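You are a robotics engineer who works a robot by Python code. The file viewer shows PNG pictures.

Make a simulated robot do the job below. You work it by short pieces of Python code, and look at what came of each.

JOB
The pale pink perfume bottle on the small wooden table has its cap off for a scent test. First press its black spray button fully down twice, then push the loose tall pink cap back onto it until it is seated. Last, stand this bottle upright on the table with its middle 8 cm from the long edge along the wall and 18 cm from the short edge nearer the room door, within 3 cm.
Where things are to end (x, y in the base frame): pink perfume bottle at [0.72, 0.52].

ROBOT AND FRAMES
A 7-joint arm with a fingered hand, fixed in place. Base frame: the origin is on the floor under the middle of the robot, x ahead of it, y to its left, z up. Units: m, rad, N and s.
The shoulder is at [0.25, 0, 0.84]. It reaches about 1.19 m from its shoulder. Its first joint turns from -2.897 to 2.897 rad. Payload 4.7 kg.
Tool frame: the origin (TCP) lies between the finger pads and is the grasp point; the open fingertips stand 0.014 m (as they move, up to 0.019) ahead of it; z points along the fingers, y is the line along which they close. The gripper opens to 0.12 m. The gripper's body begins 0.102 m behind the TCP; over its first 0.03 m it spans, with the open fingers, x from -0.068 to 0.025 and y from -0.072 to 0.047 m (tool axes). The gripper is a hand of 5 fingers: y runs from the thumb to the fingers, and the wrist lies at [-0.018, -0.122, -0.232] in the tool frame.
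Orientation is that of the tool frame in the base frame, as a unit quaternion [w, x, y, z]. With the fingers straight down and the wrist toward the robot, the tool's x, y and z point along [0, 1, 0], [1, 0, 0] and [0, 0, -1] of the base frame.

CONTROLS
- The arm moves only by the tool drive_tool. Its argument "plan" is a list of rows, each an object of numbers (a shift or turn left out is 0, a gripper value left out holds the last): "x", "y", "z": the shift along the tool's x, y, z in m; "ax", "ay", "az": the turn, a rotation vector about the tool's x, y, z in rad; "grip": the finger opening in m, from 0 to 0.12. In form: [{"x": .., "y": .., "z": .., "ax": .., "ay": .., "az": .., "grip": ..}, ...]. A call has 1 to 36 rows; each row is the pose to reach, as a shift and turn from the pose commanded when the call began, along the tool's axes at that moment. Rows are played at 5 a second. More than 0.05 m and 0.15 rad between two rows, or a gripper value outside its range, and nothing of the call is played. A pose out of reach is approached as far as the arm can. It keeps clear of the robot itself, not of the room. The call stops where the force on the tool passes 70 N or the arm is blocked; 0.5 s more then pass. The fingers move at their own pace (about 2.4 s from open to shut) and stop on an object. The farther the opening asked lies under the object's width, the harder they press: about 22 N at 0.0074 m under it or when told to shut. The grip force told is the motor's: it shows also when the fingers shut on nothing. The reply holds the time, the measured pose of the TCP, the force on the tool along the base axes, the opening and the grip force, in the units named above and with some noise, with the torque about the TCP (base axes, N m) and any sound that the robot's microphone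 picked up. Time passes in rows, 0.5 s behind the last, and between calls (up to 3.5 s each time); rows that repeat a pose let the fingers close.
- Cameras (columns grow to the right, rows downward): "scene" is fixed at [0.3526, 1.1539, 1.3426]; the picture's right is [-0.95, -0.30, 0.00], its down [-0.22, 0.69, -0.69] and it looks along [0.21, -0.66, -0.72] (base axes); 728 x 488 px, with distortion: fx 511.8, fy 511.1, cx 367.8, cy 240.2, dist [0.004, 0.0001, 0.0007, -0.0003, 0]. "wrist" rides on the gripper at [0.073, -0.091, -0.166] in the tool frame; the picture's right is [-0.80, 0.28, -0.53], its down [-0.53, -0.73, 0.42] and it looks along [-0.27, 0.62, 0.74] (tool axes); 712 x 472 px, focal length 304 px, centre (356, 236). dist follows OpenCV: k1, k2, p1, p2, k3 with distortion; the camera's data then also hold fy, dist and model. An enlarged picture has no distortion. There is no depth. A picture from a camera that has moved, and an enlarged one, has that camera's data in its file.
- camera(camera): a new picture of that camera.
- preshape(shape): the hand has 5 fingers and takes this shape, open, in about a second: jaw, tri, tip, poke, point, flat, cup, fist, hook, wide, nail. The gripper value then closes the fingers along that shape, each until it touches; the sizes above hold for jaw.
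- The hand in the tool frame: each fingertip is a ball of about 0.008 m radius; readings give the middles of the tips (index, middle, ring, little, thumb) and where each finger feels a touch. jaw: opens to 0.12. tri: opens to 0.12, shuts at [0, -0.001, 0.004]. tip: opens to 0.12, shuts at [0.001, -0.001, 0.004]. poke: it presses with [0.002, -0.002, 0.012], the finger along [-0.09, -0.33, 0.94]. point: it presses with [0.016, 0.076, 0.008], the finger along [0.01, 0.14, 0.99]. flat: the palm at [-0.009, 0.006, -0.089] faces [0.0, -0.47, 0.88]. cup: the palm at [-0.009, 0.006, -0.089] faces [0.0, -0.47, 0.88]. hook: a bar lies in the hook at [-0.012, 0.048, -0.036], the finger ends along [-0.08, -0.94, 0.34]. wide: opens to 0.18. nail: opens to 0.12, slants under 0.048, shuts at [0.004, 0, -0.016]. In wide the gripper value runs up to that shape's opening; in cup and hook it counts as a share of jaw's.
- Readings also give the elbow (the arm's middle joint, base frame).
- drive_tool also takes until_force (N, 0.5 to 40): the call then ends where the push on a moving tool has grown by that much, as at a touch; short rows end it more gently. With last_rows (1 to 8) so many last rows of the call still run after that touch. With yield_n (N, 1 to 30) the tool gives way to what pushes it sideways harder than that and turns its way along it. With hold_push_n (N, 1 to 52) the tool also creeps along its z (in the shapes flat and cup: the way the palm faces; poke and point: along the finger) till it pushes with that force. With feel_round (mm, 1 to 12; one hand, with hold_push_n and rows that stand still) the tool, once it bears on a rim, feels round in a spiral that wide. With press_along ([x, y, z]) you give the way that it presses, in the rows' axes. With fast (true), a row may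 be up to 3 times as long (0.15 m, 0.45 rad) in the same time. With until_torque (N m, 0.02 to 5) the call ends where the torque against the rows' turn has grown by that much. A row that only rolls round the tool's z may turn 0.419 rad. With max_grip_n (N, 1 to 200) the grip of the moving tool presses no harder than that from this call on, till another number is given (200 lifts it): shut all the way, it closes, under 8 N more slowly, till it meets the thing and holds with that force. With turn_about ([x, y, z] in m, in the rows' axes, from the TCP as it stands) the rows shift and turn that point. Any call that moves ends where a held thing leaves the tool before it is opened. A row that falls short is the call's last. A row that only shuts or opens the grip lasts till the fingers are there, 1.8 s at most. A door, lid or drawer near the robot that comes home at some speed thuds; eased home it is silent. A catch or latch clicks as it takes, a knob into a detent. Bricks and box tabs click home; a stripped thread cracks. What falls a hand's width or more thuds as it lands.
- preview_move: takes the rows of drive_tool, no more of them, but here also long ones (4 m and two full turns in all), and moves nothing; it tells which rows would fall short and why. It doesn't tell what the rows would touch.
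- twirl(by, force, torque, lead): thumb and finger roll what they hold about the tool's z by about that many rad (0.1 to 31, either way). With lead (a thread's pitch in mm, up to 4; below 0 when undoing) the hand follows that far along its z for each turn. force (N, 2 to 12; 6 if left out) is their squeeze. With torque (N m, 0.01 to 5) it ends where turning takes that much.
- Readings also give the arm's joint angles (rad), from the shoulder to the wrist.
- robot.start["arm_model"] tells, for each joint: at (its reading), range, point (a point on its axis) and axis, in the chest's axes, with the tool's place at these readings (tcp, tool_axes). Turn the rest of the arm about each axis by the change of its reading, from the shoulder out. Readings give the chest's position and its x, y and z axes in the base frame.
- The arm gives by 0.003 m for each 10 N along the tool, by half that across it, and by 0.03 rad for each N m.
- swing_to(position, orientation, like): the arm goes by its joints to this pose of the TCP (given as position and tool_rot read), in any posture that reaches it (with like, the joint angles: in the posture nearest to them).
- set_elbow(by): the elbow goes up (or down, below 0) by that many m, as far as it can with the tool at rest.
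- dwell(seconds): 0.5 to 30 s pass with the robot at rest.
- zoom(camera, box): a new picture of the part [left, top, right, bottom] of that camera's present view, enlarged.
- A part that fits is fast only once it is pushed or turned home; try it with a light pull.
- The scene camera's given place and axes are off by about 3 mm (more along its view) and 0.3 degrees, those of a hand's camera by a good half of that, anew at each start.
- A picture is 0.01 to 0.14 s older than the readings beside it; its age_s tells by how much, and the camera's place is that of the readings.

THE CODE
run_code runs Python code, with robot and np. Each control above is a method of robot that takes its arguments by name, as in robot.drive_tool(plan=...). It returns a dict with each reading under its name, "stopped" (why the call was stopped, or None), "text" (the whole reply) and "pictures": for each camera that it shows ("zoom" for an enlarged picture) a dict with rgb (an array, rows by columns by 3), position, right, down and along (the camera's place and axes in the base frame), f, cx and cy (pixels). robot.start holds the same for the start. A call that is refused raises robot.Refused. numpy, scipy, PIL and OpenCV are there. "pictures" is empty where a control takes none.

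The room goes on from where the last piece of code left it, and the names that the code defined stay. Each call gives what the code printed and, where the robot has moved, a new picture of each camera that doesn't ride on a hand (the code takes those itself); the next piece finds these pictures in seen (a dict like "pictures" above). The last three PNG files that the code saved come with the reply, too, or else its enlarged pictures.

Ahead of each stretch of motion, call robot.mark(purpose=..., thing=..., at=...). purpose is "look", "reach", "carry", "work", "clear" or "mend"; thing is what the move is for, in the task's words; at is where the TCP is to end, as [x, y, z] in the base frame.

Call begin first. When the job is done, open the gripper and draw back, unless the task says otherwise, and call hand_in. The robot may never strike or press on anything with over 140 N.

Request:
begin()

```text
The code runs in /workdir/runs/start0.
time: 0.0
position: [0.5222, 0.3978, 0.9213]
tool_rot: [0.001, 0.707, 0.707, -0.001]
contact_force: [0.7, -0.7, -0.4]
ft_torque: [0.01, -0.02, -0.02]
finger_gap: 0.1196
finger_force: 0.0
shape: jaw
fingertips: [[0.0074, 0.0682, 0.004], [-0.0128, 0.0683, 0.0049], [-0.0325, 0.0682, 0.0002], [-0.0505, 0.0666, -0.0221], [-0.0006, -0.069, 0.0033]]
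joint angles: [-1.194, -0.246, 0.339, 1.958, -0.745, 0.97, 1.592]
elbow: [0.2519, 0.0037, 1.3146]
chest position: [0.2499, 0.0004, 0.8405]
chest axes: [[1.0, -0.0002, -0.0001], [0.0002, 1.0, -0.0001], [0.0001, 0.0001, 1.0]]
at 0 s; pictures: scene
```

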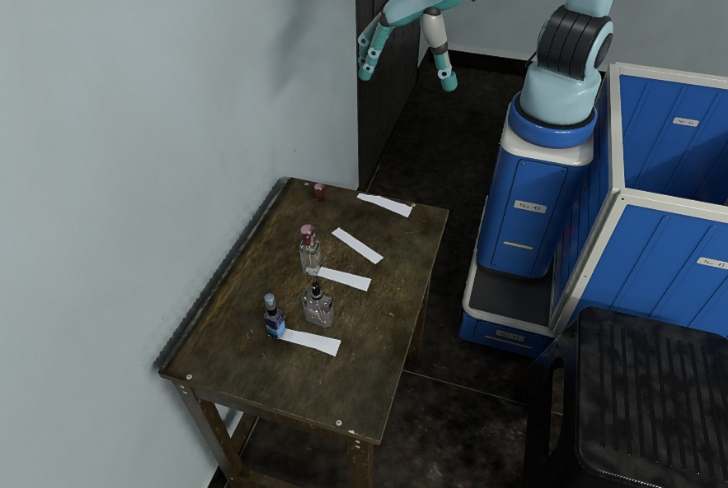

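```python
import numpy as np
from PIL import Image
print({k:v for k,v in robot.start.items() if k!='pictures'})
z1=robot.zoom(camera='scene',box=[250,165,400,350])
Image.fromarray(z1['pictures']['zoom']['rgb']).save('z1.png')
z2=robot.zoom(camera='scene',box=[270,265,370,345])
Image.fromarray(z2['pictures']['zoom']['rgb']).save('z2.png')
w=robot.camera(camera='wrist')
Image.fromarray(w['pictures']['wrist']['rgb']).save('w.png')
print({k:v for k,v in w['pictures']['wrist'].items() if k!='rgb'})
print({k:v for k,v in z1['pictures']['zoom'].items() if k!='rgb'}, z1['pictures']['zoom']['rgb'].shape)
```

```text
{'stopped': None, 'text': 'time: 0.0\nposition: [0.5222, 0.3978, 0.9213]\ntool_rot: [0.001, 0.707, 0.707, -0.001]\ncontact_force: [0.7, -0.7, -0.4]\nft_torque: [0.01, -0.02, -0.02]\nfinger_gap: 0.1196\nfinger_force: 0.0\nshape: jaw\nfingertips: [[0.0074, 0.0682, 0.004], [-0.0128, 0.0683, 0.0049], [-0.0325, 0.0682, 0.0002], [-0.0505, 0.0666, -0.0221], [-0.0006, -0.069, 0.0033]]\njoint angles: [-1.194, -0.246, 0.339, 1.958, -0.745, 0.97, 1.592]\nelbow: [0.2519, 0.0037, 1.3146]\nchest position: [0.2499, 0.0004, 0.8405]\nchest axes: [[1.0, -0.0002, -0.0001], [0.0002, 1.0, -0.0001], [0.0001, 0.0001, 1.0]]', 'time': 0.0, 'position': [0.5222, 0.3978, 0.9213], 'tool_rot': [0.001, 0.707, 0.707, -0.001], 'contact_force': [0.7, -0.7, -0.4], 'ft_torque': [0.01, -0.02, -0.02], 'finger_gap': 0.1196, 'finger_force': 0.0, 'shape': 'jaw', 'fingertips': [[0.0074, 0.0682, 0.004], [-0.0128, 0.0683, 0.0049], [-0.0325, 0.0682, 0.0002], [-0.0505, 0.0666, -0.0221], [-0.0006, -0.069, 0.0033]], 'joint angles': [-1.194, -0.246, 0.339, 1.958, -0.745, 0.97, 1.592], 'elbow': [0.2519, 0.0037, 1.3146], 'chest position': [0.2499, 0.0004, 0.8405], 'chest axes': [[1.0, -0.0002, -0.0001], [0.0002, 1.0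, -0.0001], [0.0001, 0.0001, 1.0]], 'arm_model': {'at': [-1.19328, -0.24627, 0.33929, 1.95774, -0.74543, 0.96988, 1.59122], 'range': [[-2.86234, 2.86234], [-1.46608, 2.05949], [-0.45379, 1.65806], [0.03491, 2.56563], [-2.86234, 2.86234], [-2.00713, 2.00713], [-3.00197, 3.00197]], 'point': [[-0.0001, -0.0001, -0.1599], [-0.0001, -0.0001, 0.0001], [-0.022, -0.0553, 0.2365], [0.0019, 0.005, 0.4753], [0.0544, 0.1374, 0.4492], [0.1506, 0.3798, 0.3135], [0.1927, 0.3798, 0.2576]], 'axis': [[0.0001, 0.0001, -1.0], [-0.9296, 0.3686, 0.0], [-0.9296, 0.3686, 0.0], [-0.9296, 0.3686, 0.0], [0.327, 0.8247, -0.4615], [-0.7984, -0.0202, -0.6017], [0.6019, 0.0, -0.7986]], 'slides': [False, False, False, False, False, False, False], 'tcp': [0.273, 0.3977, 0.0812], 'tool_axes': [[0.0002, 1.0, 0.0001], [1.0, -0.0002, 0.0001], [0.0001, 0.0001, -1.0]]}}
{'position': array([0.4318, 0.47  , 1.0865]), 'right': array([ 0.2793, -0.8036,  0.5256]), 'down': array([-0.7328, -0.5321, -0.4242]), 'along': array([ 0.6205, -0.2667, -0.7374]), 'f': 304.0, 'cx': 356.0, 'cy': 236.0, 'age_s': 0.128}
{'position': array([0.3526, 1.1539, 1.3426]), 'right': array([-0.9536, -0.3011,  0.    ]), 'down': array([-0.2182,  0.6913, -0.6889]), 'along': array([ 0.2074, -0.6569, -0.7249]), 'f': 1341.0, 'cx': 476.0, 'cy': 197.4, 'age_s': 0.116} (485, 728, 3)
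at 0 s; pictures: z1.png, z2.png, w.png
```

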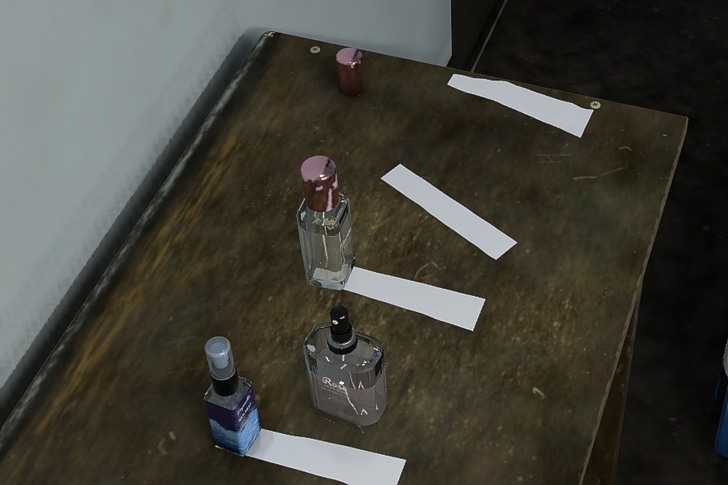

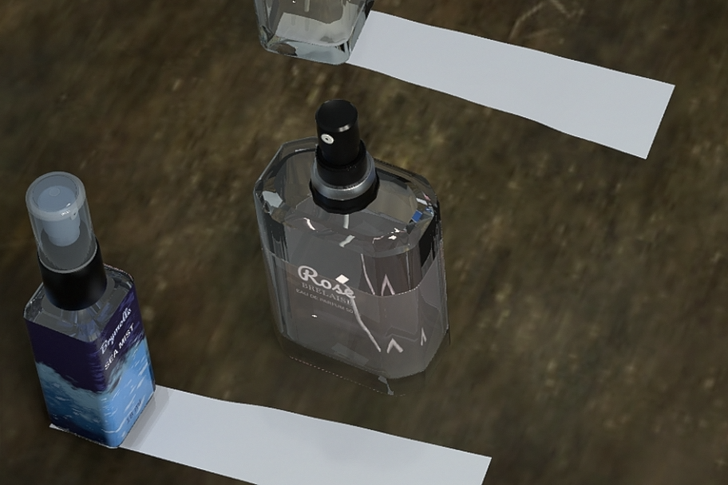

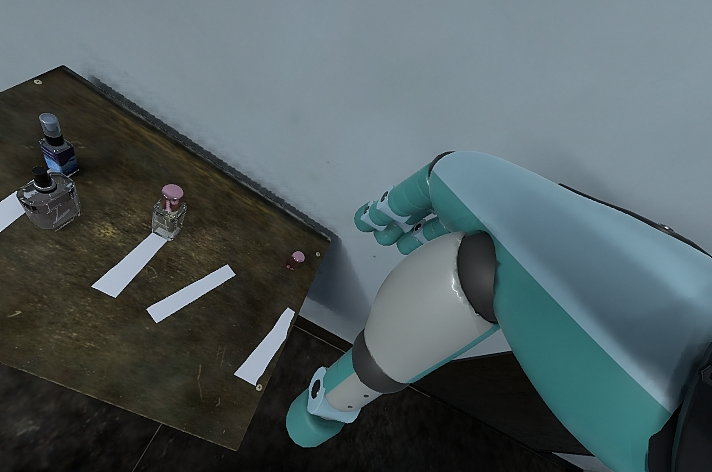

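```python
P={}
def Z(name,cam,box):
    r=robot.zoom(camera=cam,box=box); p=r['pictures']['zoom']; P[name]=p
    Image.fromarray(p['rgb']).save(name+'.png'); return p
P['w0']=w['pictures']['wrist']; P['z1']=z1['pictures']['zoom']; P['z2']=z2['pictures']['zoom']
Z('wb','wrist',[0,140,120,240])
Z('wc','wrist',[250,215,350,295])
Z('sc','scene',[280,165,360,220])
print({k:v for k,v in robot.start['pictures']['scene'].items() if k!='rgb'})
for n in ['wb','wc','sc','z2']: print(n,{k:v for k,v in P[n].items() if k!='rgb'},P[n]['rgb'].shape)
```

```text
{'position': array([0.3526, 1.1539, 1.3426]), 'right': array([-0.9536, -0.3011,  0.    ]), 'down': array([-0.2182,  0.6913, -0.6889]), 'along': array([ 0.2074, -0.6569, -0.7249]), 'f': 511.8, 'cx': 367.8, 'cy': 240.2, 'fy': 511.1, 'dist': array([ 0.004 ,  0.0001,  0.0007, -0.0003,  0.    ]), 'model': 'radial', 'age_s': 0.116}
wb {'position': array([0.4318, 0.47  , 1.0865]), 'right': array([ 0.2793, -0.8036,  0.5256]), 'down': array([-0.7328, -0.5321, -0.4242]), 'along': array([ 0.6205, -0.2667, -0.7374]), 'f': 1434.7, 'cx': 1680.3, 'cy': 453.1, 'age_s': 0.128} (472, 712, 3)
wc {'position': array([0.4318, 0.47  , 1.0865]), 'right': array([ 0.2793, -0.8036,  0.5256]), 'down': array([-0.7328, -0.5321, -0.4242]), 'along': array([ 0.6205, -0.2667, -0.7374]), 'f': 1793.3, 'cx': 686.4, 'cy': 123.9, 'age_s': 0.128} (472, 712, 3)
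sc {'position': array([0.3526, 1.1539, 1.3426]), 'right': array([-0.9536, -0.3011,  0.    ]), 'down': array([-0.2182,  0.6913, -0.6889]), 'along': array([ 0.2074, -0.6569, -0.7249]), 'f': 4514.7, 'cx': 785.7, 'cy': 664.0, 'age_s': 0.116} (485, 728, 3)
z2 {'position': array([0.3526, 1.1539, 1.3426]), 'right': array([-0.9536, -0.3011,  0.    ]), 'down': array([-0.2182,  0.6913, -0.6889]), 'along': array([ 0.2074, -0.6569, -0.7249]), 'f': 3102.7, 'cx': 653.5, 'cy': -150.4, 'age_s': 0.116} (485, 728, 3)
at 0 s; pictures: wb.png, wc.png, sc.png
```

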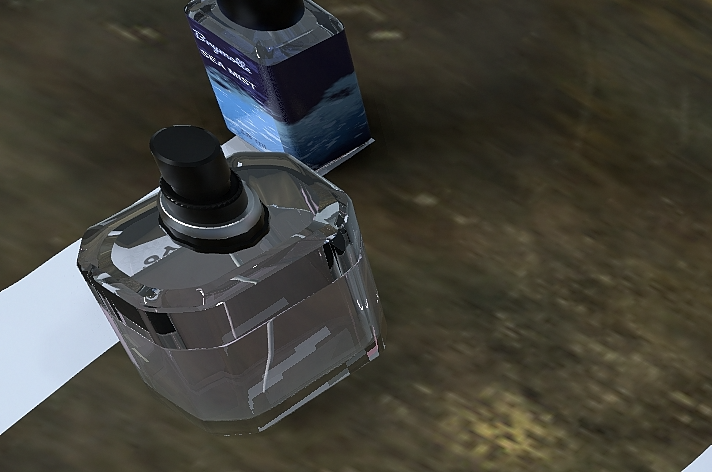

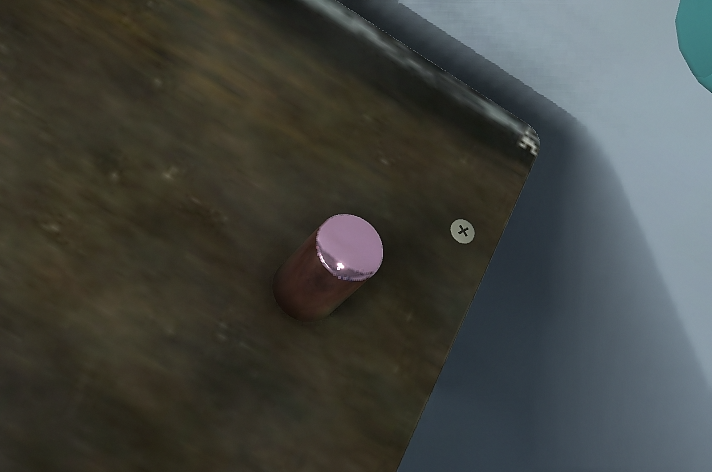

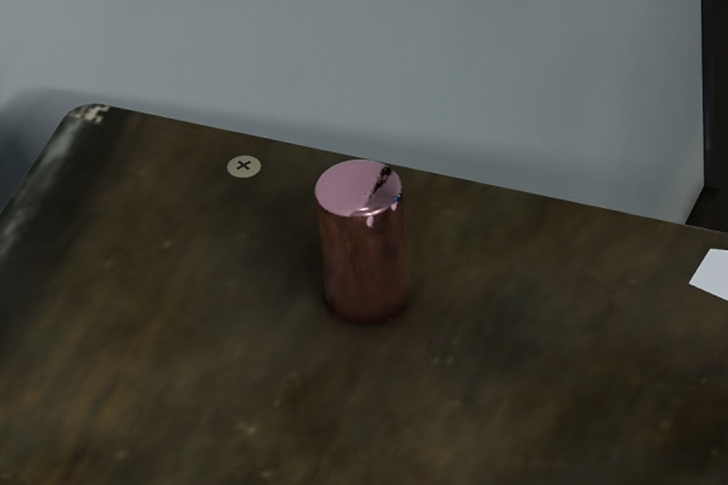

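```python
P['s0']=robot.start['pictures']['scene']
def ray(p,uv):
    if isinstance(p,str): p=P[p]
    d=p['along']+p['right']*(uv[0]-p['cx'])/p['f']+p['down']*(uv[1]-p['cy'])/p.get('fy',p['f'])
    return np.array(p['position'],float),d/np.linalg.norm(d)
def tri(*obs):
    A=np.zeros((3,3));b=np.zeros(3);R=[]
    for p,uv in obs:
        o,d=ray(p,uv);M=np.eye(3)-np.outer(d,d);A+=M;b+=M@o;R.append((o,M))
    x=np.linalg.solve(A,b)
    return x.round(4),[round(float(np.linalg.norm(M@(x-o))),4) for o,M in R]
def onz(p,uv,z):
    o,d=ray(p,uv);return (o+d*(z-o[2])/d[2]).round(4)
def proj(p,x):
    if isinstance(p,str): p=P[p]
    v=np.array(x)-p['position'];a=v@p['along']
    return np.array([p['cx']+p['f']*(v@p['right'])/a,p['cy']+p.get('fy',p['f'])*(v@p['down'])/a]).round(1)
print('screw',tri(('wc',(462.5,231.5)),('sc',(243.5,166))))
print('captop',tri(('wc',(350,247)),('sc',(358.5,188))))
print('button',tri(('wb',(185,146)),('z2',(336,116))))
print('screw2',tri(('w0',(259,387)),('z1',(595,105))))
print('screw3',tri(('w0',(38,82)),('s0',(188,376.5))))
print('paper',tri(('w0',(115,297)),('z1',(485,299))),tri(('w0',(92,286)),('z1',(474,331))))
print('othercap',tri(('w0',(172,191)),('z1',(318,167))))
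print('blue',tri(('w0',(47,118)),('z2',(56,194))))
Z('sb','scene',[295,272,345,332]);Z('wb2','wrist',[10,160,90,235]);Z('sb2','scene',[302,277,332,303])
```

```text
screw (array([0.7506, 0.3532, 0.5976]), [0.0007, 0.0007])
captop (array([0.7024, 0.3902, 0.6328]), [0.0008, 0.0008])
button (array([0.5875, 0.6904, 0.7017]), [0.0009, 0.0009])
screw2 (array([0.5047, 0.3497, 0.5976]), [0.0005, 0.0005])
screw3 (array([0.7495, 0.8535, 0.5988]), [0.0004, 0.0004])
paper (array([0.53  , 0.5736, 0.5992]), [0.0009, 0.0009]) (array([0.5297, 0.6026, 0.5983]), [0.0016, 0.0016])
othercap (array([0.644 , 0.5836, 0.7083]), [0.001, 0.001])
blue (array([0.648 , 0.7344, 0.6993]), [0.0009, 0.0009])
at 0 s; pictures: sb.png, wb2.png, sb2.png
```

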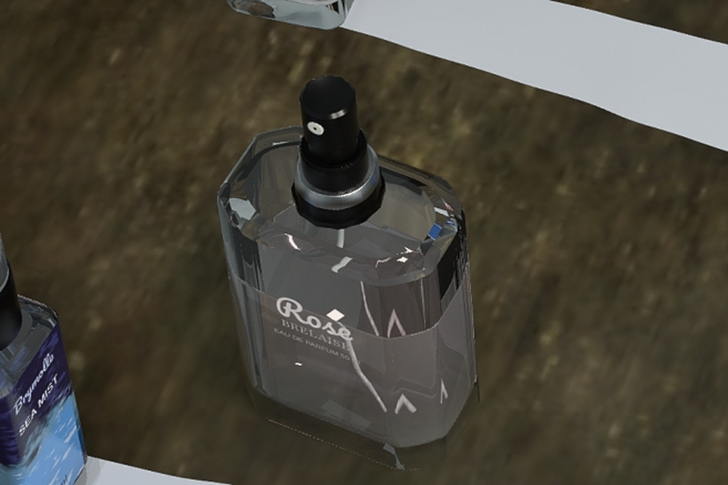

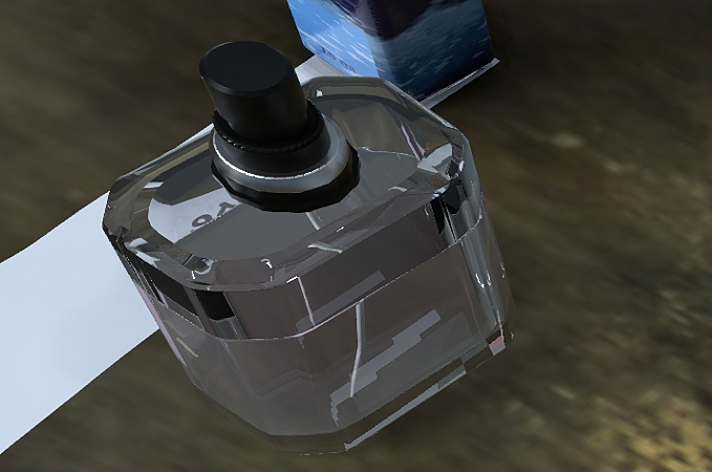

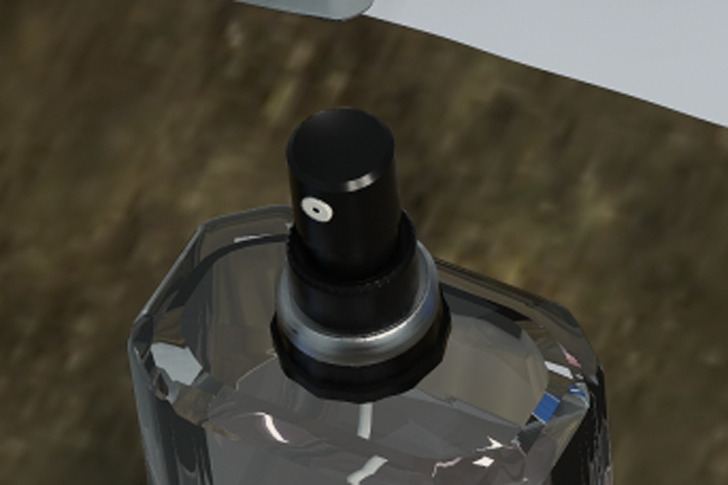

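```python
import cv2
print('btn',tri(('wb2',(246,66)),('sb2',(341,149))))
for n,w_ in [('sb2',108)]:
    p=P[n];a=(np.array([.5875,.6904,.70])-p['position'])@p['along'];print('scale mm/px',a/p['f']*1000, 'btn dia',w_*a/p['f'],'collar',128*a/p['f'],'ring',163*a/p['f'],'neck',180*a/p['f'])
for z in np.arange(.66,.705,.005): print(round(z,3),proj('sb2',[.5875,.6904,z]),proj('wb2',[.5875,.6904,z]))
print('corners',onz('sc',(75,101),.598),onz('wc',(541,135),.598),onz('w0',(64,66),.598),onz('w0',(237,450),.598),onz('z1',(689,116),.598),onz('s0',(380,443),.598),onz('s0',(159,371),.598))
for uv in [(108,194),(104,228),(205,294),(247,292),(451,190),(469,148),(462,130),(347,78),(315,76)]: print(uv,onz('wb2',uv,.668))
for uv in [(219,190),(255,136),(298,127),(440,178),(463,210),(425,277),(385,283),(240,232)]: print(uv,onz('sb',uv,.668))
print('bottom',[onz('sb',uv,.598) for uv in [(268,421),(400,469),(445,465),(478,402)]],[onz('wb2',uv,.598) for uv in [(345,451),(505,350),(515,335),(300,453)]])
```

```text
btn (array([0.5874, 0.6905, 0.7024]), [0.0011, 0.0011])
scale mm/px 0.1031956340956341 btn dia 0.011145128482328482 collar 0.013209041164241165 ring 0.016820888357588357 neck 0.01857521413721414
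0.66 [361.  392.4] [297.8 204.4]
0.665 [357.6 364. ] [291.7 189.9]
0.67 [354.2 335.3] [285.5 175. ]
0.675 [350.8 306.4] [279.1 159.8]
0.68 [347.3 277.3] [272.5 144.4]
0.685 [343.8 247.9] [265.9 128.5]
0.69 [340.2 218.2] [259.  112.3]
0.695 [336.6 188.3] [252.1  95.8]
0.7 [333.  158.1] [244.9  78.8]
corners [0.8009 0.3432 0.598 ] [0.8021 0.3421 0.598 ] [0.8022 0.8602 0.598 ] [0.43   0.3415 0.598 ] [0.428 0.34  0.598] [0.4258 0.8632 0.598 ] [0.7993 0.8588 0.598 ]
(108, 194) [0.5706 0.7052 0.668 ]
(104, 228) [0.5652 0.701  0.668 ]
(205, 294) [0.5631 0.6832 0.668 ]
(247, 292) [0.5667 0.6795 0.668 ]
(451, 190) [0.6005 0.673  0.668 ]
(469, 148) [0.6094 0.677  0.668 ]
(462, 130) [0.6119 0.6803 0.668 ]
(347, 78) [0.6099 0.6992 0.668 ]
(315, 76) [0.6072 0.7025 0.668 ]
(219, 190) [0.6111 0.6953 0.668 ]
(255, 136) [0.6094 0.6801 0.668 ]
(298, 127) [0.6018 0.6752 0.668 ]
(440, 178) [0.5692 0.6788 0.668 ]
(463, 210) [0.5618 0.685  0.668 ]
(425, 277) [0.5633 0.7031 0.668 ]
(385, 283) [0.5704 0.7069 0.668 ]
(240, 232) [0.603  0.7039 0.668 ]
bottom [array([0.6039, 0.7021, 0.598 ]), array([0.5725, 0.705 , 0.598 ]), array([0.5637, 0.7012, 0.598 ]), array([0.5626, 0.6839, 0.598 ])] [array([0.57  , 0.6796, 0.598 ]), array([0.6033, 0.6752, 0.598 ]), array([0.6072, 0.6762, 0.598 ]), array([0.5658, 0.6845, 0.598 ])]
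at 0 s; pictures: none, as the robot has not moved
```

```python
from scipy.spatial.transform import Rotation as Rot, Slerp
def q2R(q): return Rot.from_quat([q[1],q[2],q[3],q[0]])
R0=Rot.from_matrix(np.array([[0,1,0],[1,0,0],[0,0,-1.]]).T)
def yawR(deg): return Rot.from_euler('z',deg,degrees=True)*R0
S={'p':np.array(robot.start['position']),'R':q2R(robot.start['tool_rot']),'g':0.12,'last':robot.start}
def show(r):
    S['last']=r
    print(r['text']); 
def rows_from(poses):
    rows=[]
    for p,R,g in poses:
        d=S['R'].inv().apply(np.array(p)-S['p']);a=(S['R'].inv()*R).as_rotvec()
        row=dict(x=float(d[0]),y=float(d[1]),z=float(d[2]),ax=float(a[0]),ay=float(a[1]),az=float(a[2]))
        if g is not None: row['grip']=float(g)
        rows.append(row)
    return rows
def path(wps,R=None,g=None,step=0.035,astep=0.11,nmin=3,rfrac=(0,1),gfrac=(0,1)):
    # smooth path through waypoints (corners rounded), eased at both ends
    from scipy.interpolate import PchipInterpolator
    pts=np.array([S['p']]+[np.array(x,float) for x in wps])
    R=S['R'] if R is None else R
    s=np.r_[0,np.cumsum(np.maximum(np.linalg.norm(np.diff(pts,axis=0),axis=1),1e-6))]
    f=PchipInterpolator(s/s[-1],pts)
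    ang=(S['R'].inv()*R).magnitude();sl=Slerp([0,1],Rot.concatenate([S['R'],R]))
    for n in range(nmin,80):
        t=np.arange(0,n+1)/n;u=0.4*t+0.6*(3*t**2-2*t**3)
        pp=f(u);v=np.clip((u-rfrac[0])/(rfrac[1]-rfrac[0]),0,1)
        if np.linalg.norm(np.diff(pp,axis=0),axis=1).max()<=step and np.diff(v).max()*ang<=astep: break
    gv=np.clip((u-gfrac[0])/(gfrac[1]-gfrac[0]),0,1)
    return [(pp[i],sl(v[i]),None if g is None else S['g']+(g-S['g'])*gv[i]) for i in range(1,n+1)]
def go(poses,**kw):
    r=robot.drive_tool(plan=rows_from(poses),**kw)
    if r['stopped'] or 'hold_push_n' in kw:
        S['p']=np.array(r['position']);S['R']=q2R(r['tool_rot'])
    else:
        S['p']=np.array(poses[-1][0]);S['R']=poses[-1][1]
    if poses[-1][2] is not None: S['g']=poses[-1][2]
    show(r);return r
def tips(r=None):
    r=r or S['last'];return (np.array(r['position'])+q2R(r['tool_rot']).apply(np.array(r['fingertips']))).round(4)
BTN=np.array([.5874,.6904,.702])
robot.mark(purpose='reach',thing='black spray button',at=[.587,.690,.745])
r=robot.preshape(shape='poke');show(r)
Z('a','scene',[330,0,500,113])
P['w1']=robot.camera(camera='wrist')['pictures']['wrist'];Image.fromarray(P['w1']['rgb']).save('w1.png')
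```

```text
time: 1.6
position: [0.5219, 0.3978, 0.9214]
tool_rot: [0.001, 0.707, 0.707, -0.001]
contact_force: [0.2, 0.7, -0.3]
ft_torque: [0.02, -0.03, 0.0]
finger_gap: 0.0
finger_force: 0.0
shape: poke
fingertips: [[0.003, -0.0007, 0.0045], [-0.011, -0.0038, -0.0492], [-0.0296, -0.0079, -0.0608], [-0.0445, -0.0109, -0.0672], [0.016, 0.0013, -0.0421]]
joint angles: [-1.194, -0.246, 0.339, 1.958, -0.745, 0.97, 1.592]
elbow: [0.2519, 0.0037, 1.3146]
chest position: [0.2499, 0.0005, 0.8405]
chest axes: [[1.0, 0.0, -0.0001], [0.0, 1.0, -0.0001], [0.0001, 0.0001, 1.0]]
at 2 s; pictures: scene, a.png, w1.png
```

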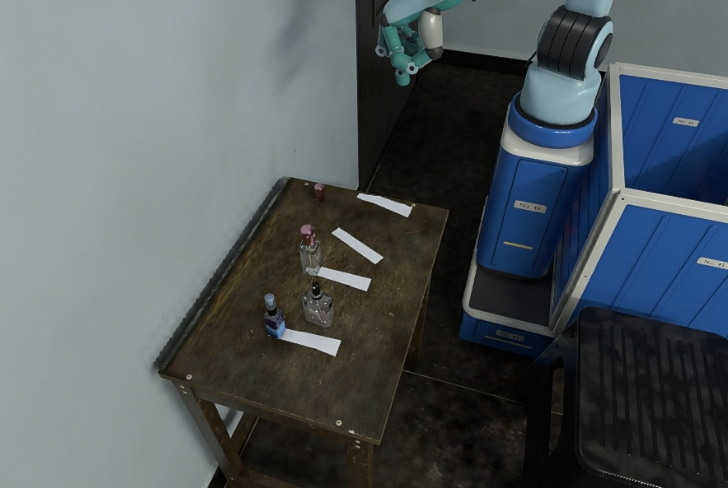

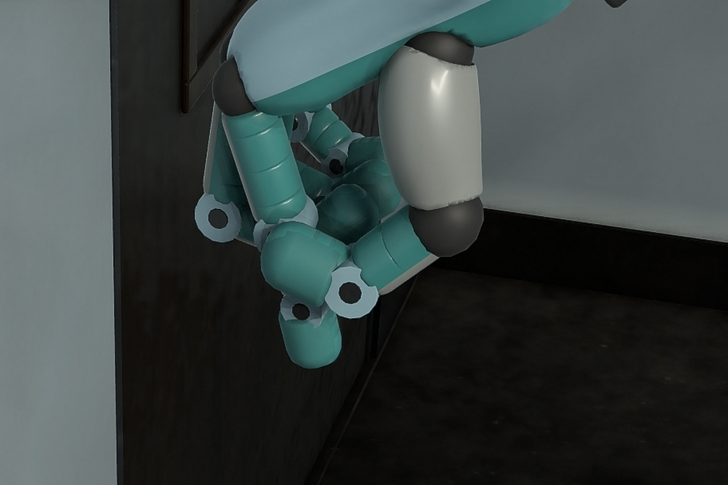

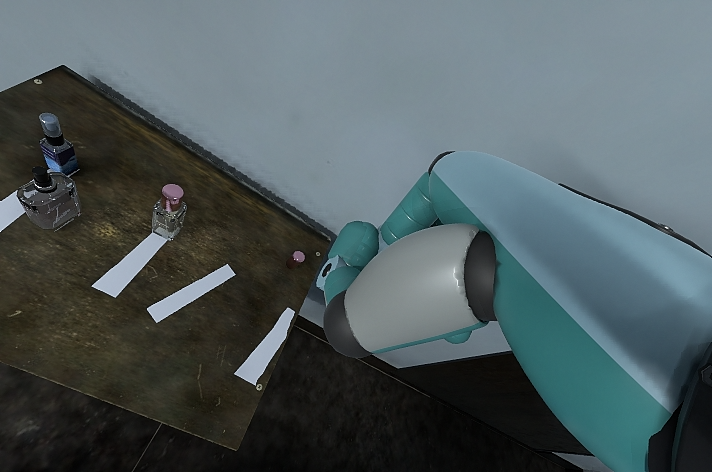

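```python
print('tip pred in a',proj('a',tips()[0]))
fd=np.array([-0.09,-0.33,0.94]);fd/=np.linalg.norm(fd)
ax=np.cross(fd,[0,0,1]);tilt=Rot.from_rotvec(ax/np.linalg.norm(ax)*np.arccos(fd[2]))
Rp=yawR(20)*tilt
print(Rp.apply(fd))
TIP=np.array([0.003,-0.0007,0.0045])
def tcp_for_tip(c): return np.array(c)-Rp.apply(TIP)
hover=tcp_for_tip(BTN+[0,0,0.008+0.025])
ps=path([[0.572,0.635,0.81],hover],R=Rp,step=0.045,rfrac=(0,0.85))
pv=robot.preview_move(plan=rows_from(ps));print(len(ps),pv['text'])
```

```text
tip pred in a [334.3 339.9]
[ 1.99675136e-16  1.47683083e-16 -1.00000000e+00]
11 every row is in reach
fingertips at the last pose, as now bent (base frame): [[0.59, 0.691, 0.737], [0.575, 0.666, 0.784], [0.574, 0.645, 0.791], [0.576, 0.629, 0.796], [0.572, 0.694, 0.782]]
at 2 s; pictures: scene
```

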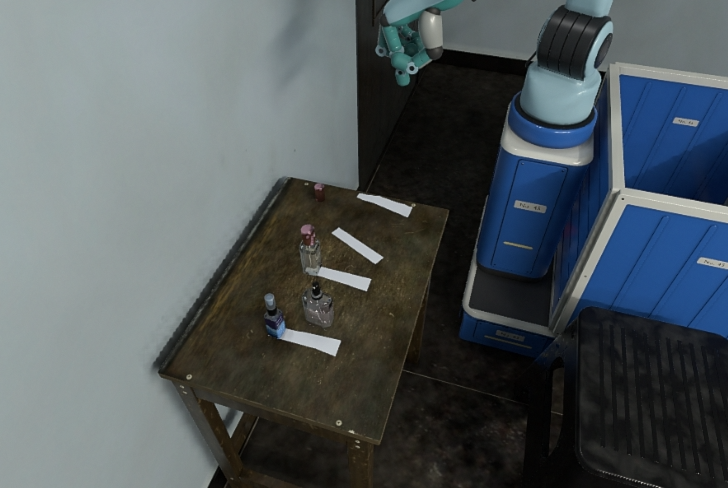

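```python
r=robot.zoom(camera='scene',box=[370,45,445,95]);print(r['text']);p=r['pictures']['zoom'];P['a']=p
im=p['rgb'].copy()
if 'fingertips' in r:
    for t in tips(r):
        u=proj(p,t);rad=0.008*p['f']/((t-p['position'])@p['along'])
        cv2.circle(im,(int(u[0]),int(u[1])),int(rad),(255,0,0),1)
Image.fromarray(im).save('a.png')
```

```text
9.69 times; it has an f, cx and cy of its own
at 2 s; pictures: a.png
```

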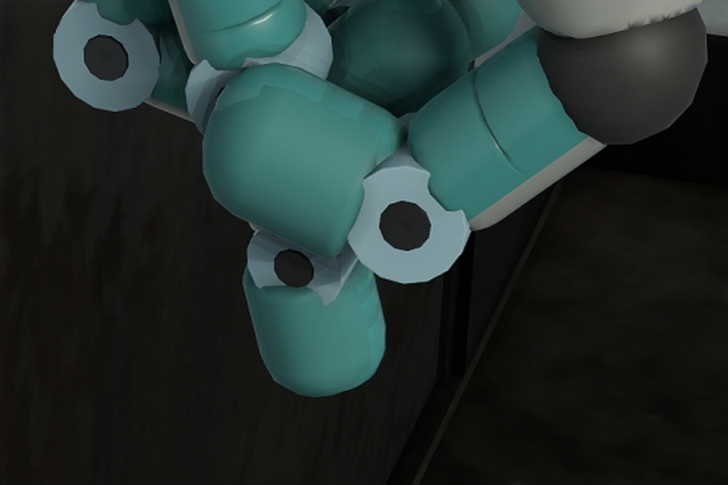

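```python
def overlay(p,pts,name,rad=0.008,sc=1):
    im=p['rgb'].copy()
    if sc!=1: im=cv2.resize(im,None,fx=sc,fy=sc,interpolation=cv2.INTER_CUBIC)
    for t in pts:
        u=(proj(p,t)+0.5)*sc-0.5;rr=rad*p['f']/((t-p['position'])@p['along'])*sc
        cv2.circle(im,(int(round(u[0])),int(round(u[1]))),max(int(rr),1),(255,0,0),1)
    if name: Image.fromarray(im).save(name)
    return im
overlay(P['a'],tips(),'a.png')
im=overlay(P['s0'],tips(robot.start),None,sc=5);Image.fromarray(im[0:550,1700:2450]).save('b.png')
im=overlay(P['w0'],tips(robot.start),None,sc=2);Image.fromarray(im[300:944,450:1050]).save('c.png')
r=robot.camera(camera='scene');print(r['text'])
print(pv.keys())
```

```text
taken
dict_keys(['stopped', 'text', 'every row is in reach', 'fingertips at the last pose, as now bent (base frame)', 'pictures'])
at 2 s; pictures: a.png, b.png, c.png
```

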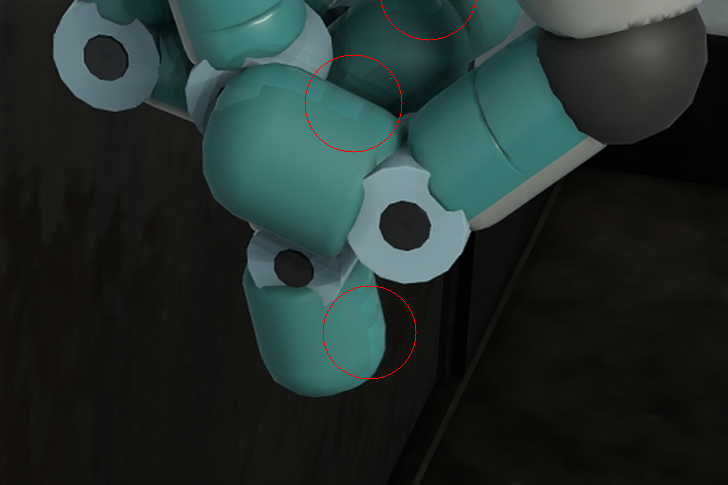

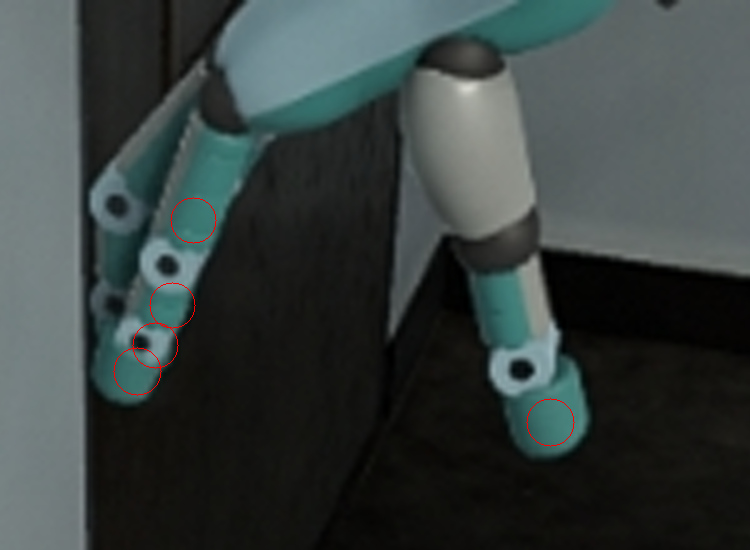

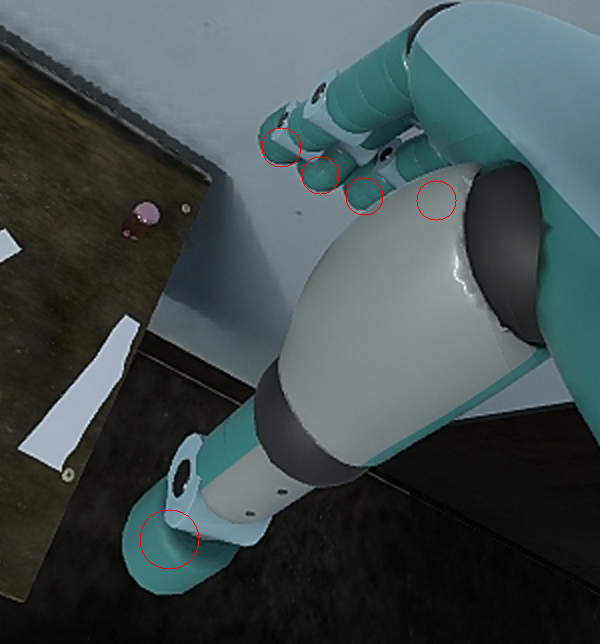

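```python
TIP=np.array([0.003,0.002,0.004])
hover=tcp_for_tip(BTN+[0,0,0.008+0.025])
robot.mark(purpose='reach',thing='black spray button',at=hover.round(3).tolist())
ps=path([[0.572,0.635,0.81],hover],R=Rp,step=0.045,rfrac=(0,0.85))
r=go(ps);print(tips())
Z('h1','scene',[280,235,360,310]);overlay(P['h1'],tips()[:1],'h1.png')
P['w2']=robot.camera(camera='wrist')['pictures']['wrist'];overlay(P['w2'],[tips()[0],BTN],'w2.png')
```

```text
time: 4.3
position: [0.5853, 0.688, 0.7394]
tool_rot: [0.057, 0.566, 0.806, 0.164]
contact_force: [0.2, 0.2, 0.3]
ft_torque: [0.03, 0.01, 0.0]
finger_gap: 0.0
finger_force: 0.1
shape: poke
fingertips: [[0.003, -0.0007, 0.0045], [-0.0106, -0.0049, -0.0565], [-0.0304, -0.0092, -0.0652], [-0.0446, -0.0104, -0.0745], [0.0068, -0.0041, -0.0492]]
joint angles: [-1.292, 0.241, 0.667, 1.457, -1.566, 0.691, 2.257]
elbow: [0.3269, 0.2669, 1.1906]
joints allow a turn about the tool's z of: [1.92, -0.873]
chest position: [0.2499, 0.0006, 0.8405]
chest axes: [[1.0, 0.0, -0.0001], [0.0, 1.0, -0.0002], [0.0001, 0.0002, 1.0]]
[[0.5849 0.6915 0.7352]
 [0.569  0.6653 0.7899]
 [0.5697 0.6439 0.7948]
 [0.5711 0.6284 0.8018]
 [0.5656 0.6832 0.7849]]
at 4 s; pictures: scene, h1.png, w2.png
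```

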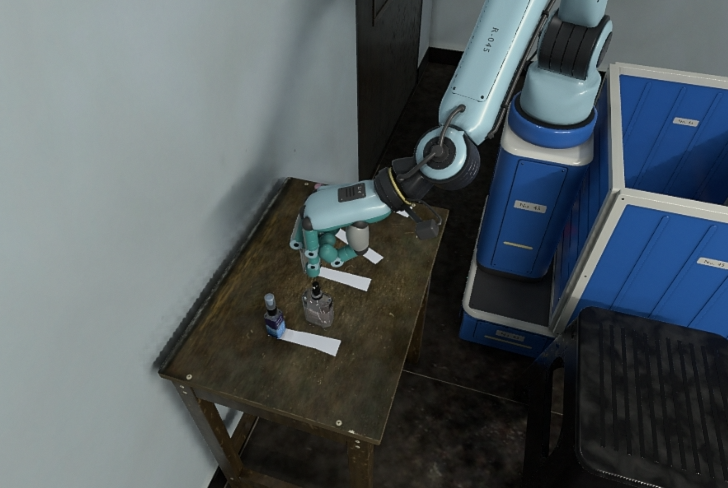

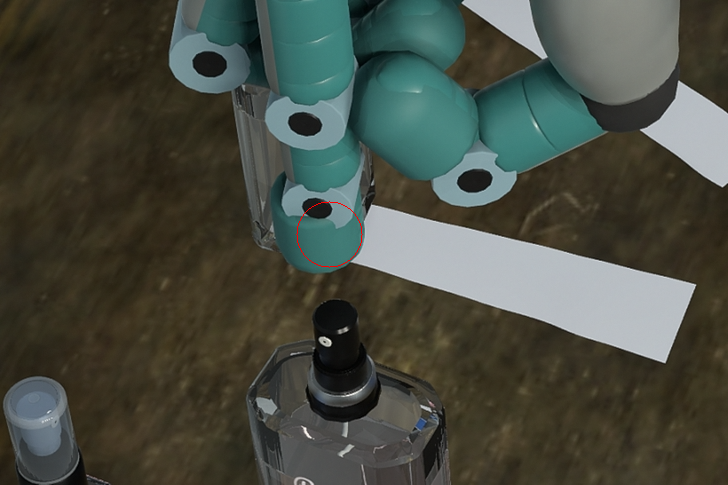

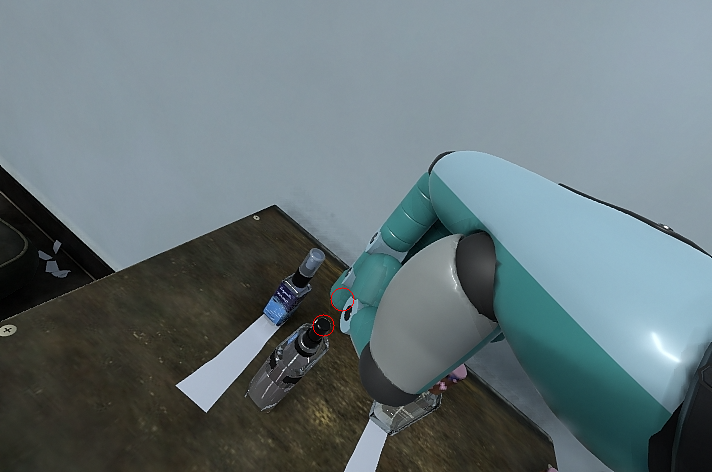

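```python
print(S['p'],S['R'].as_quat(),(S['R'].inv()*q2R(S['last']['tool_rot'])).as_rotvec())
print({k:v for k,v in P['w2'].items() if k!='rgb'})
Z('w2b','wrist',[280,270,385,360]);Z('w2s','wrist',[220,195,340,275]);Z('w2t','wrist',[0,300,90,360])
```

```text
[0.58556358 0.68620197 0.73782915] [0.56486624 0.80671259 0.16340418 0.05865161] [0.00080462 0.00288357 0.00324371]
{'position': array([0.4317, 0.6932, 0.8713]), 'right': array([ 0.3857, -0.7693,  0.5092]), 'down': array([-0.3505, -0.6328, -0.6904]), 'along': array([ 0.8534,  0.0878, -0.5138]), 'f': 304.0, 'cx': 356.0, 'cy': 236.0, 'age_s': 0.11}
at 4 s; pictures: w2b.png, w2s.png, w2t.png
```

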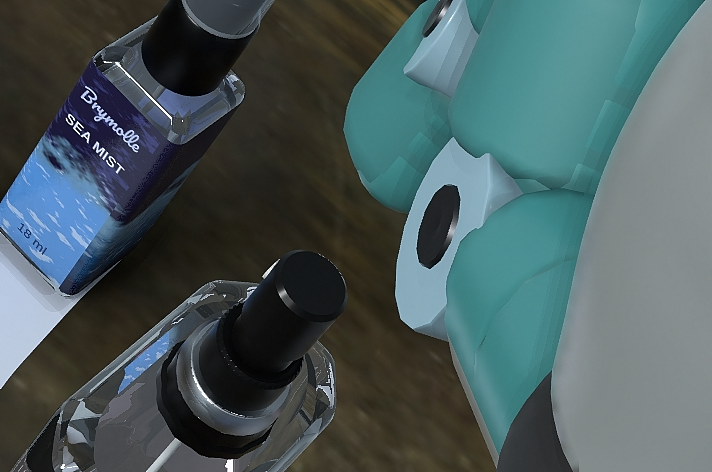

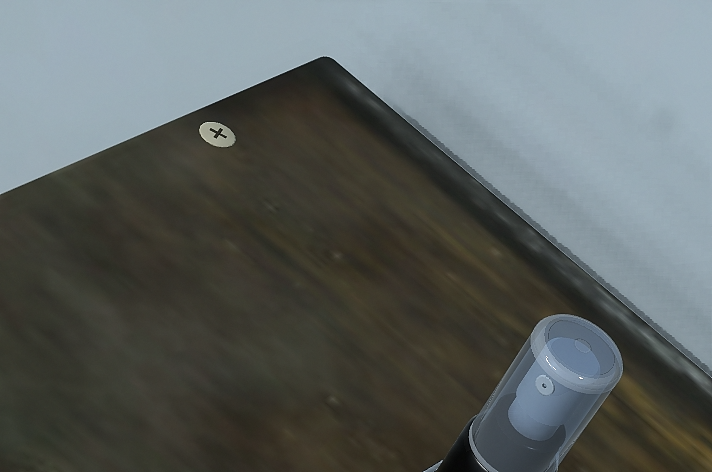

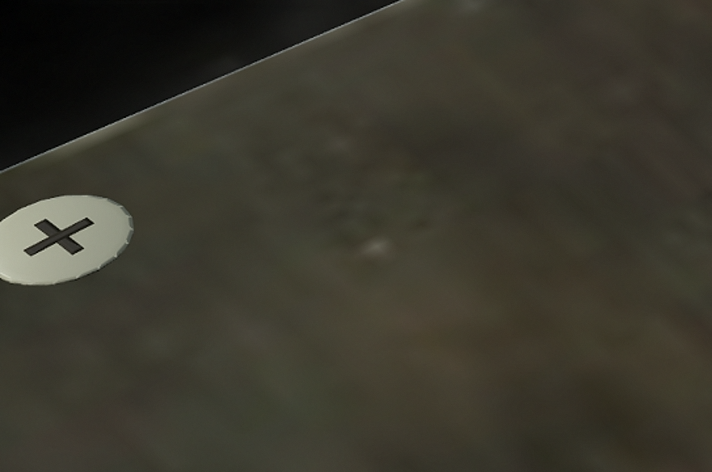

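```python
Z('s3','scene',[150,355,225,405]);Z('s4','scene',[315,405,390,455]);Z('s5','scene',[255,280,330,330])
```

```text
at 4 s; pictures: s3.png, s4.png, s5.png
```

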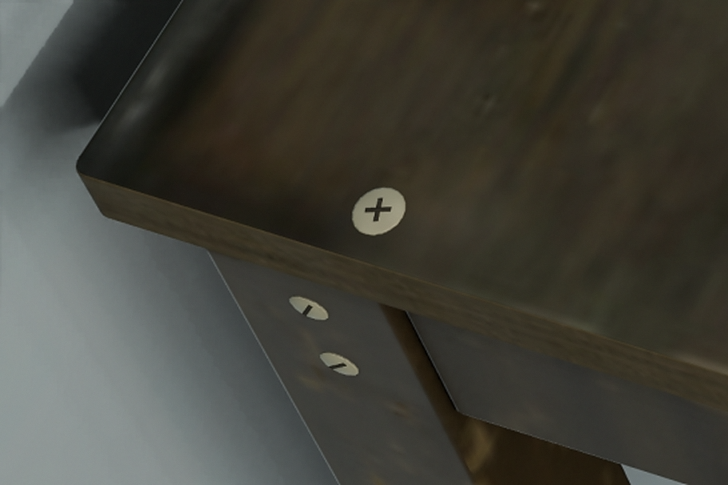

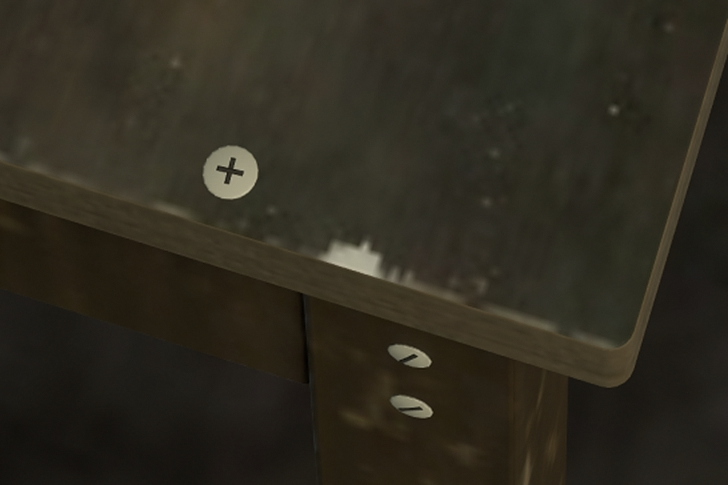

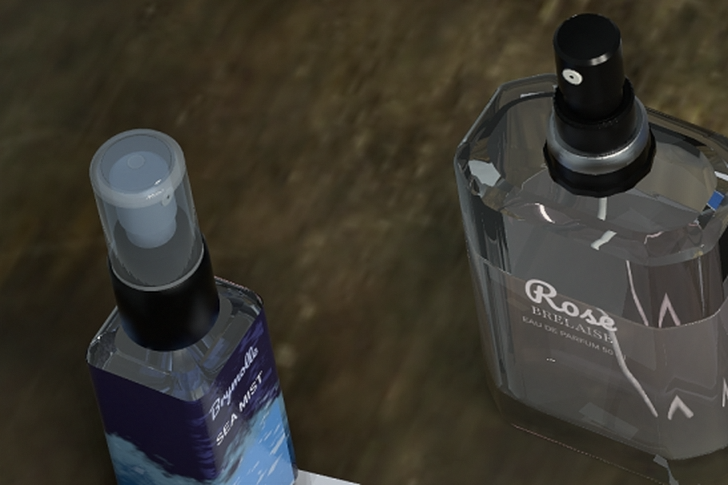

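```python
from scipy.optimize import least_squares
OBS={'btn':[('wb2',(246,66)),('sb2',(341,149)),('w2b',(313,284))],
 'cap':[('wc',(350,247)),('sc',(358.5,188))],
 's1':[('wc',(462.5,231.5)),('sc',(243.5,166))],
 's2':[('w0',(259,387)),('z1',(595,105))],
 's3':[('w0',(38,82)),('s3',(378.5,210.5)),('w2s',(217.5,134))],
 's4':[('s4',(230.5,171.5)),('w2t',(59,238))],
 'blue':[('s5',(135,161)),('w2s',(583,346))]}
def iswrist(p): return abs(p['position'][1]-1.1539)>1e-3
def corr(p,x,extra=None):
    if isinstance(p,str): p=P[p]
    A=np.array([p['right'],p['down'],p['along']]).T
    k=x[6:12] if iswrist(p) else x[0:6]
    A2=A@Rot.from_rotvec(k[3:]).as_matrix();o=p['position']+A@k[:3]
    if extra is not None:
        A2=Rot.from_rotvec(extra[3:]).as_matrix()@A2;o=o+extra[:3]
    q=dict(p);q.update(position=o,right=A2[:,0],down=A2[:,1],along=A2[:,2]);return q
def pj(p,X):
    v=X-p['position'];a=v@p['along'];return np.array([p['cx']+p['f']*(v@p['right'])/a,p['cy']+p.get('fy',p['f'])*(v@p['down'])/a])
def BA(OBS,verbose=True):
    names=list(OBS);poses=sorted({tuple(P[n]['position']) for k in names for n,_ in OBS[k] if iswrist(P[n])})
    x0=np.r_[np.zeros(12+6*len(poses)),np.concatenate([tri(*OBS[k])[0] for k in names])];o=12+6*len(poses)
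    def res(x):
        r=list(x[:12]/np.array([.003,.003,.004,.004,.004,.004,.0017,.0017,.002,.0025,.0025,.0025]))
        r+=list(x[12:o]/np.tile([.0003]*3+[.0007]*3,len(poses)))
        for i,k in enumerate(names):
            X=x[o+3*i:o+3*i+3]
            for n,uv in OBS[k]:
                p=P[n];e=None
                if iswrist(p): j=poses.index(tuple(p['position']));e=x[12+6*j:18+6*j]
                sg=0.7 if p['f']<600 else 1.5
                r+=list((pj(corr(p,x,e),X)-np.array(uv)-0.0)/sg)
        zs=[x[o+3*i+2] for i,k in enumerate(names) if k in('s1','s2','s3','s4')]
        r+=list((np.array(zs)-np.mean(zs))/0.0002)
        return np.array(r)
    s=least_squares(res,x0,x_scale=0.001);C=np.linalg.inv(s.jac.T@s.jac);sd=np.sqrt(np.diag(C))
    out={k:s.x[o+3*i:o+3*i+3] for i,k in enumerate(names)}
    if verbose:
        print('cost',s.cost,'scene',s.x[:6].round(4),'wrist',s.x[6:12].round(4))
        for i,k in enumerate(names): print(k,out[k].round(4),sd[o+3*i:o+3*i+3].round(4))
    return s.x[:12],out
CX,PT=BA(OBS)
a=overlay(corr('h1',CX),tips()[:1],None);b=overlay(corr('w2b',CX),tips()[:1],None)
Image.fromarray(np.vstack([a[:,:712],b])).save('o.png')
```

```text
cost 1.4772529572453588 scene [-0.0007 -0.001  -0.0006  0.0007  0.0014  0.0001] wrist [-0.0002  0.0009 -0.0001  0.0001 -0.0005 -0.0019]
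btn [0.5864 0.6894 0.7033] [0.0017 0.0016 0.0017]
cap [0.7006 0.3905 0.6353] [0.002  0.002  0.0021]
s1 [0.7485 0.3539 0.6006] [0.0021 0.0022 0.002 ]
s2 [0.5037 0.3501 0.6006] [0.0018 0.0021 0.002 ]
s3 [0.7467 0.852  0.6007] [0.0023 0.0019 0.002 ]
s4 [0.4932 0.8516 0.6006] [0.0015 0.0018 0.002 ]
blue [0.6479 0.733  0.7005] [0.0018 0.0016 0.0017]
at 4 s; pictures: o.png
```

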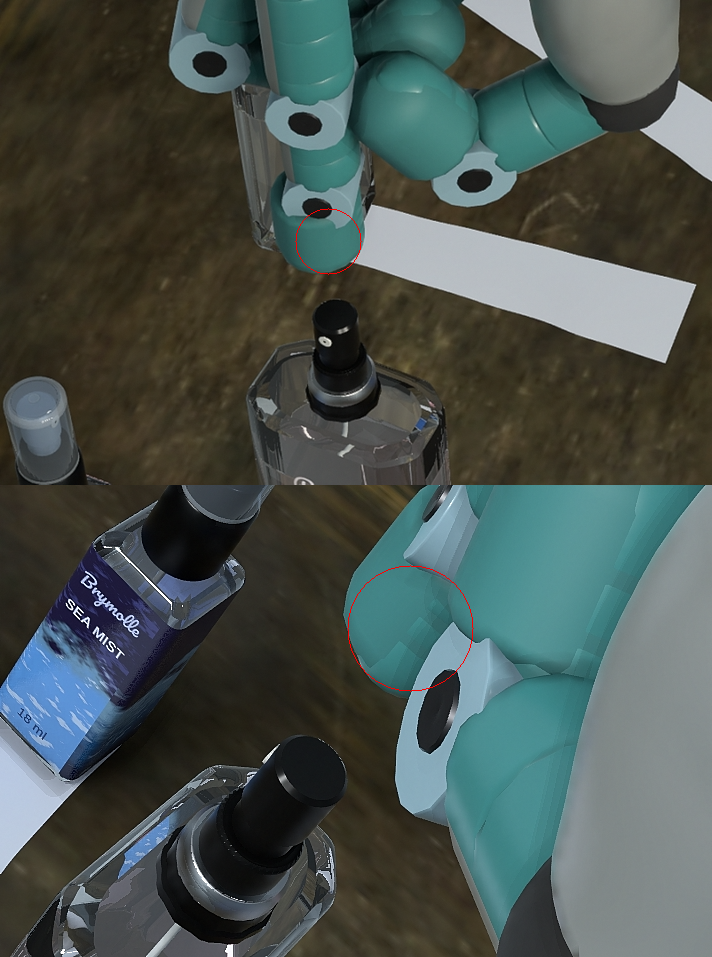

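```python
BTN=PT['btn'].copy()
t=tips()[0]
want=np.array([0.5858,0.6893,BTN[2]+0.008+0.003])
near=S['p']+(want-t)
robot.mark(purpose='work',thing='black spray button',at=(near-[0,0,.009]).round(3).tolist())
r=go(path([near],step=0.012));print(tips()[0])
near=S['p'].copy()
ps=[(near-[0,0,0.001*i],Rp,None) for i in range(1,19)]
r=go(ps,until_force=14);print(tips()[0])
Z('p1','scene',[295,262,345,312]);Z('p1w','wrist',[290,270,380,345])
```

```text
time: 5.4
position: [0.587, 0.6843, 0.7175]
tool_rot: [0.055, 0.567, 0.805, 0.165]
contact_force: [-0.1, 0.3, 0.4]
ft_torque: [0.0, 0.03, 0.0]
finger_gap: 0.0
finger_force: 0.0
shape: poke
fingertips: [[0.003, -0.0007, 0.0045], [-0.0106, -0.0049, -0.0565], [-0.0304, -0.0092, -0.0652], [-0.0446, -0.0104, -0.0745], [0.0068, -0.0041, -0.0492]]
joint angles: [-1.288, 0.25, 0.703, 1.445, -1.611, 0.688, 2.313]
elbow: [0.3292, 0.2721, 1.1834]
joints allow a turn about the tool's z of: [1.92, -0.873]
chest position: [0.2499, 0.0006, 0.8405]
chest axes: [[1.0, 0.0, -0.0001], [0.0, 1.0, -0.0002], [0.0001, 0.0002, 1.0]]
[0.5866 0.6878 0.7133]
time: 9.7
position: [0.5854, 0.6857, 0.7109]
tool_rot: [0.055, 0.566, 0.805, 0.166]
contact_force: [-2.1, 0.4, 7.9]
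ft_torque: [0.03, -0.01, 0.01]
finger_gap: 0.0
finger_force: 0.2
shape: poke
fingertips: [[0.0025, 0.0015, 0.0034], [-0.0106, -0.0049, -0.0565], [-0.0304, -0.0092, -0.0652], [-0.0446, -0.0104, -0.0745], [0.0068, -0.0041, -0.0492]]
touch: [[0.0021, 0.0006, 0.0107], -, -, -, -]
joint angles: [-1.29, 0.274, 0.677, 1.463, -1.634, 0.689, 2.34]
elbow: [0.3316, 0.2757, 1.1807]
joints allow a turn about the tool's z of: [1.92, -0.873]
chest position: [0.2497, 0.0004, 0.8406]
chest axes: [[1.0, 0.0, 0.0001], [0.0, 1.0, 0.0], [-0.0001, 0.0, 1.0]]
heard: click
stopped in row 18: the force on the tool changed by as much as was asked; the commanded pose now lies on the row's line, as far along as the tool got
[0.5868 0.6892 0.7085]
at 10 s; pictures: scene, p1.png, p1w.png
```

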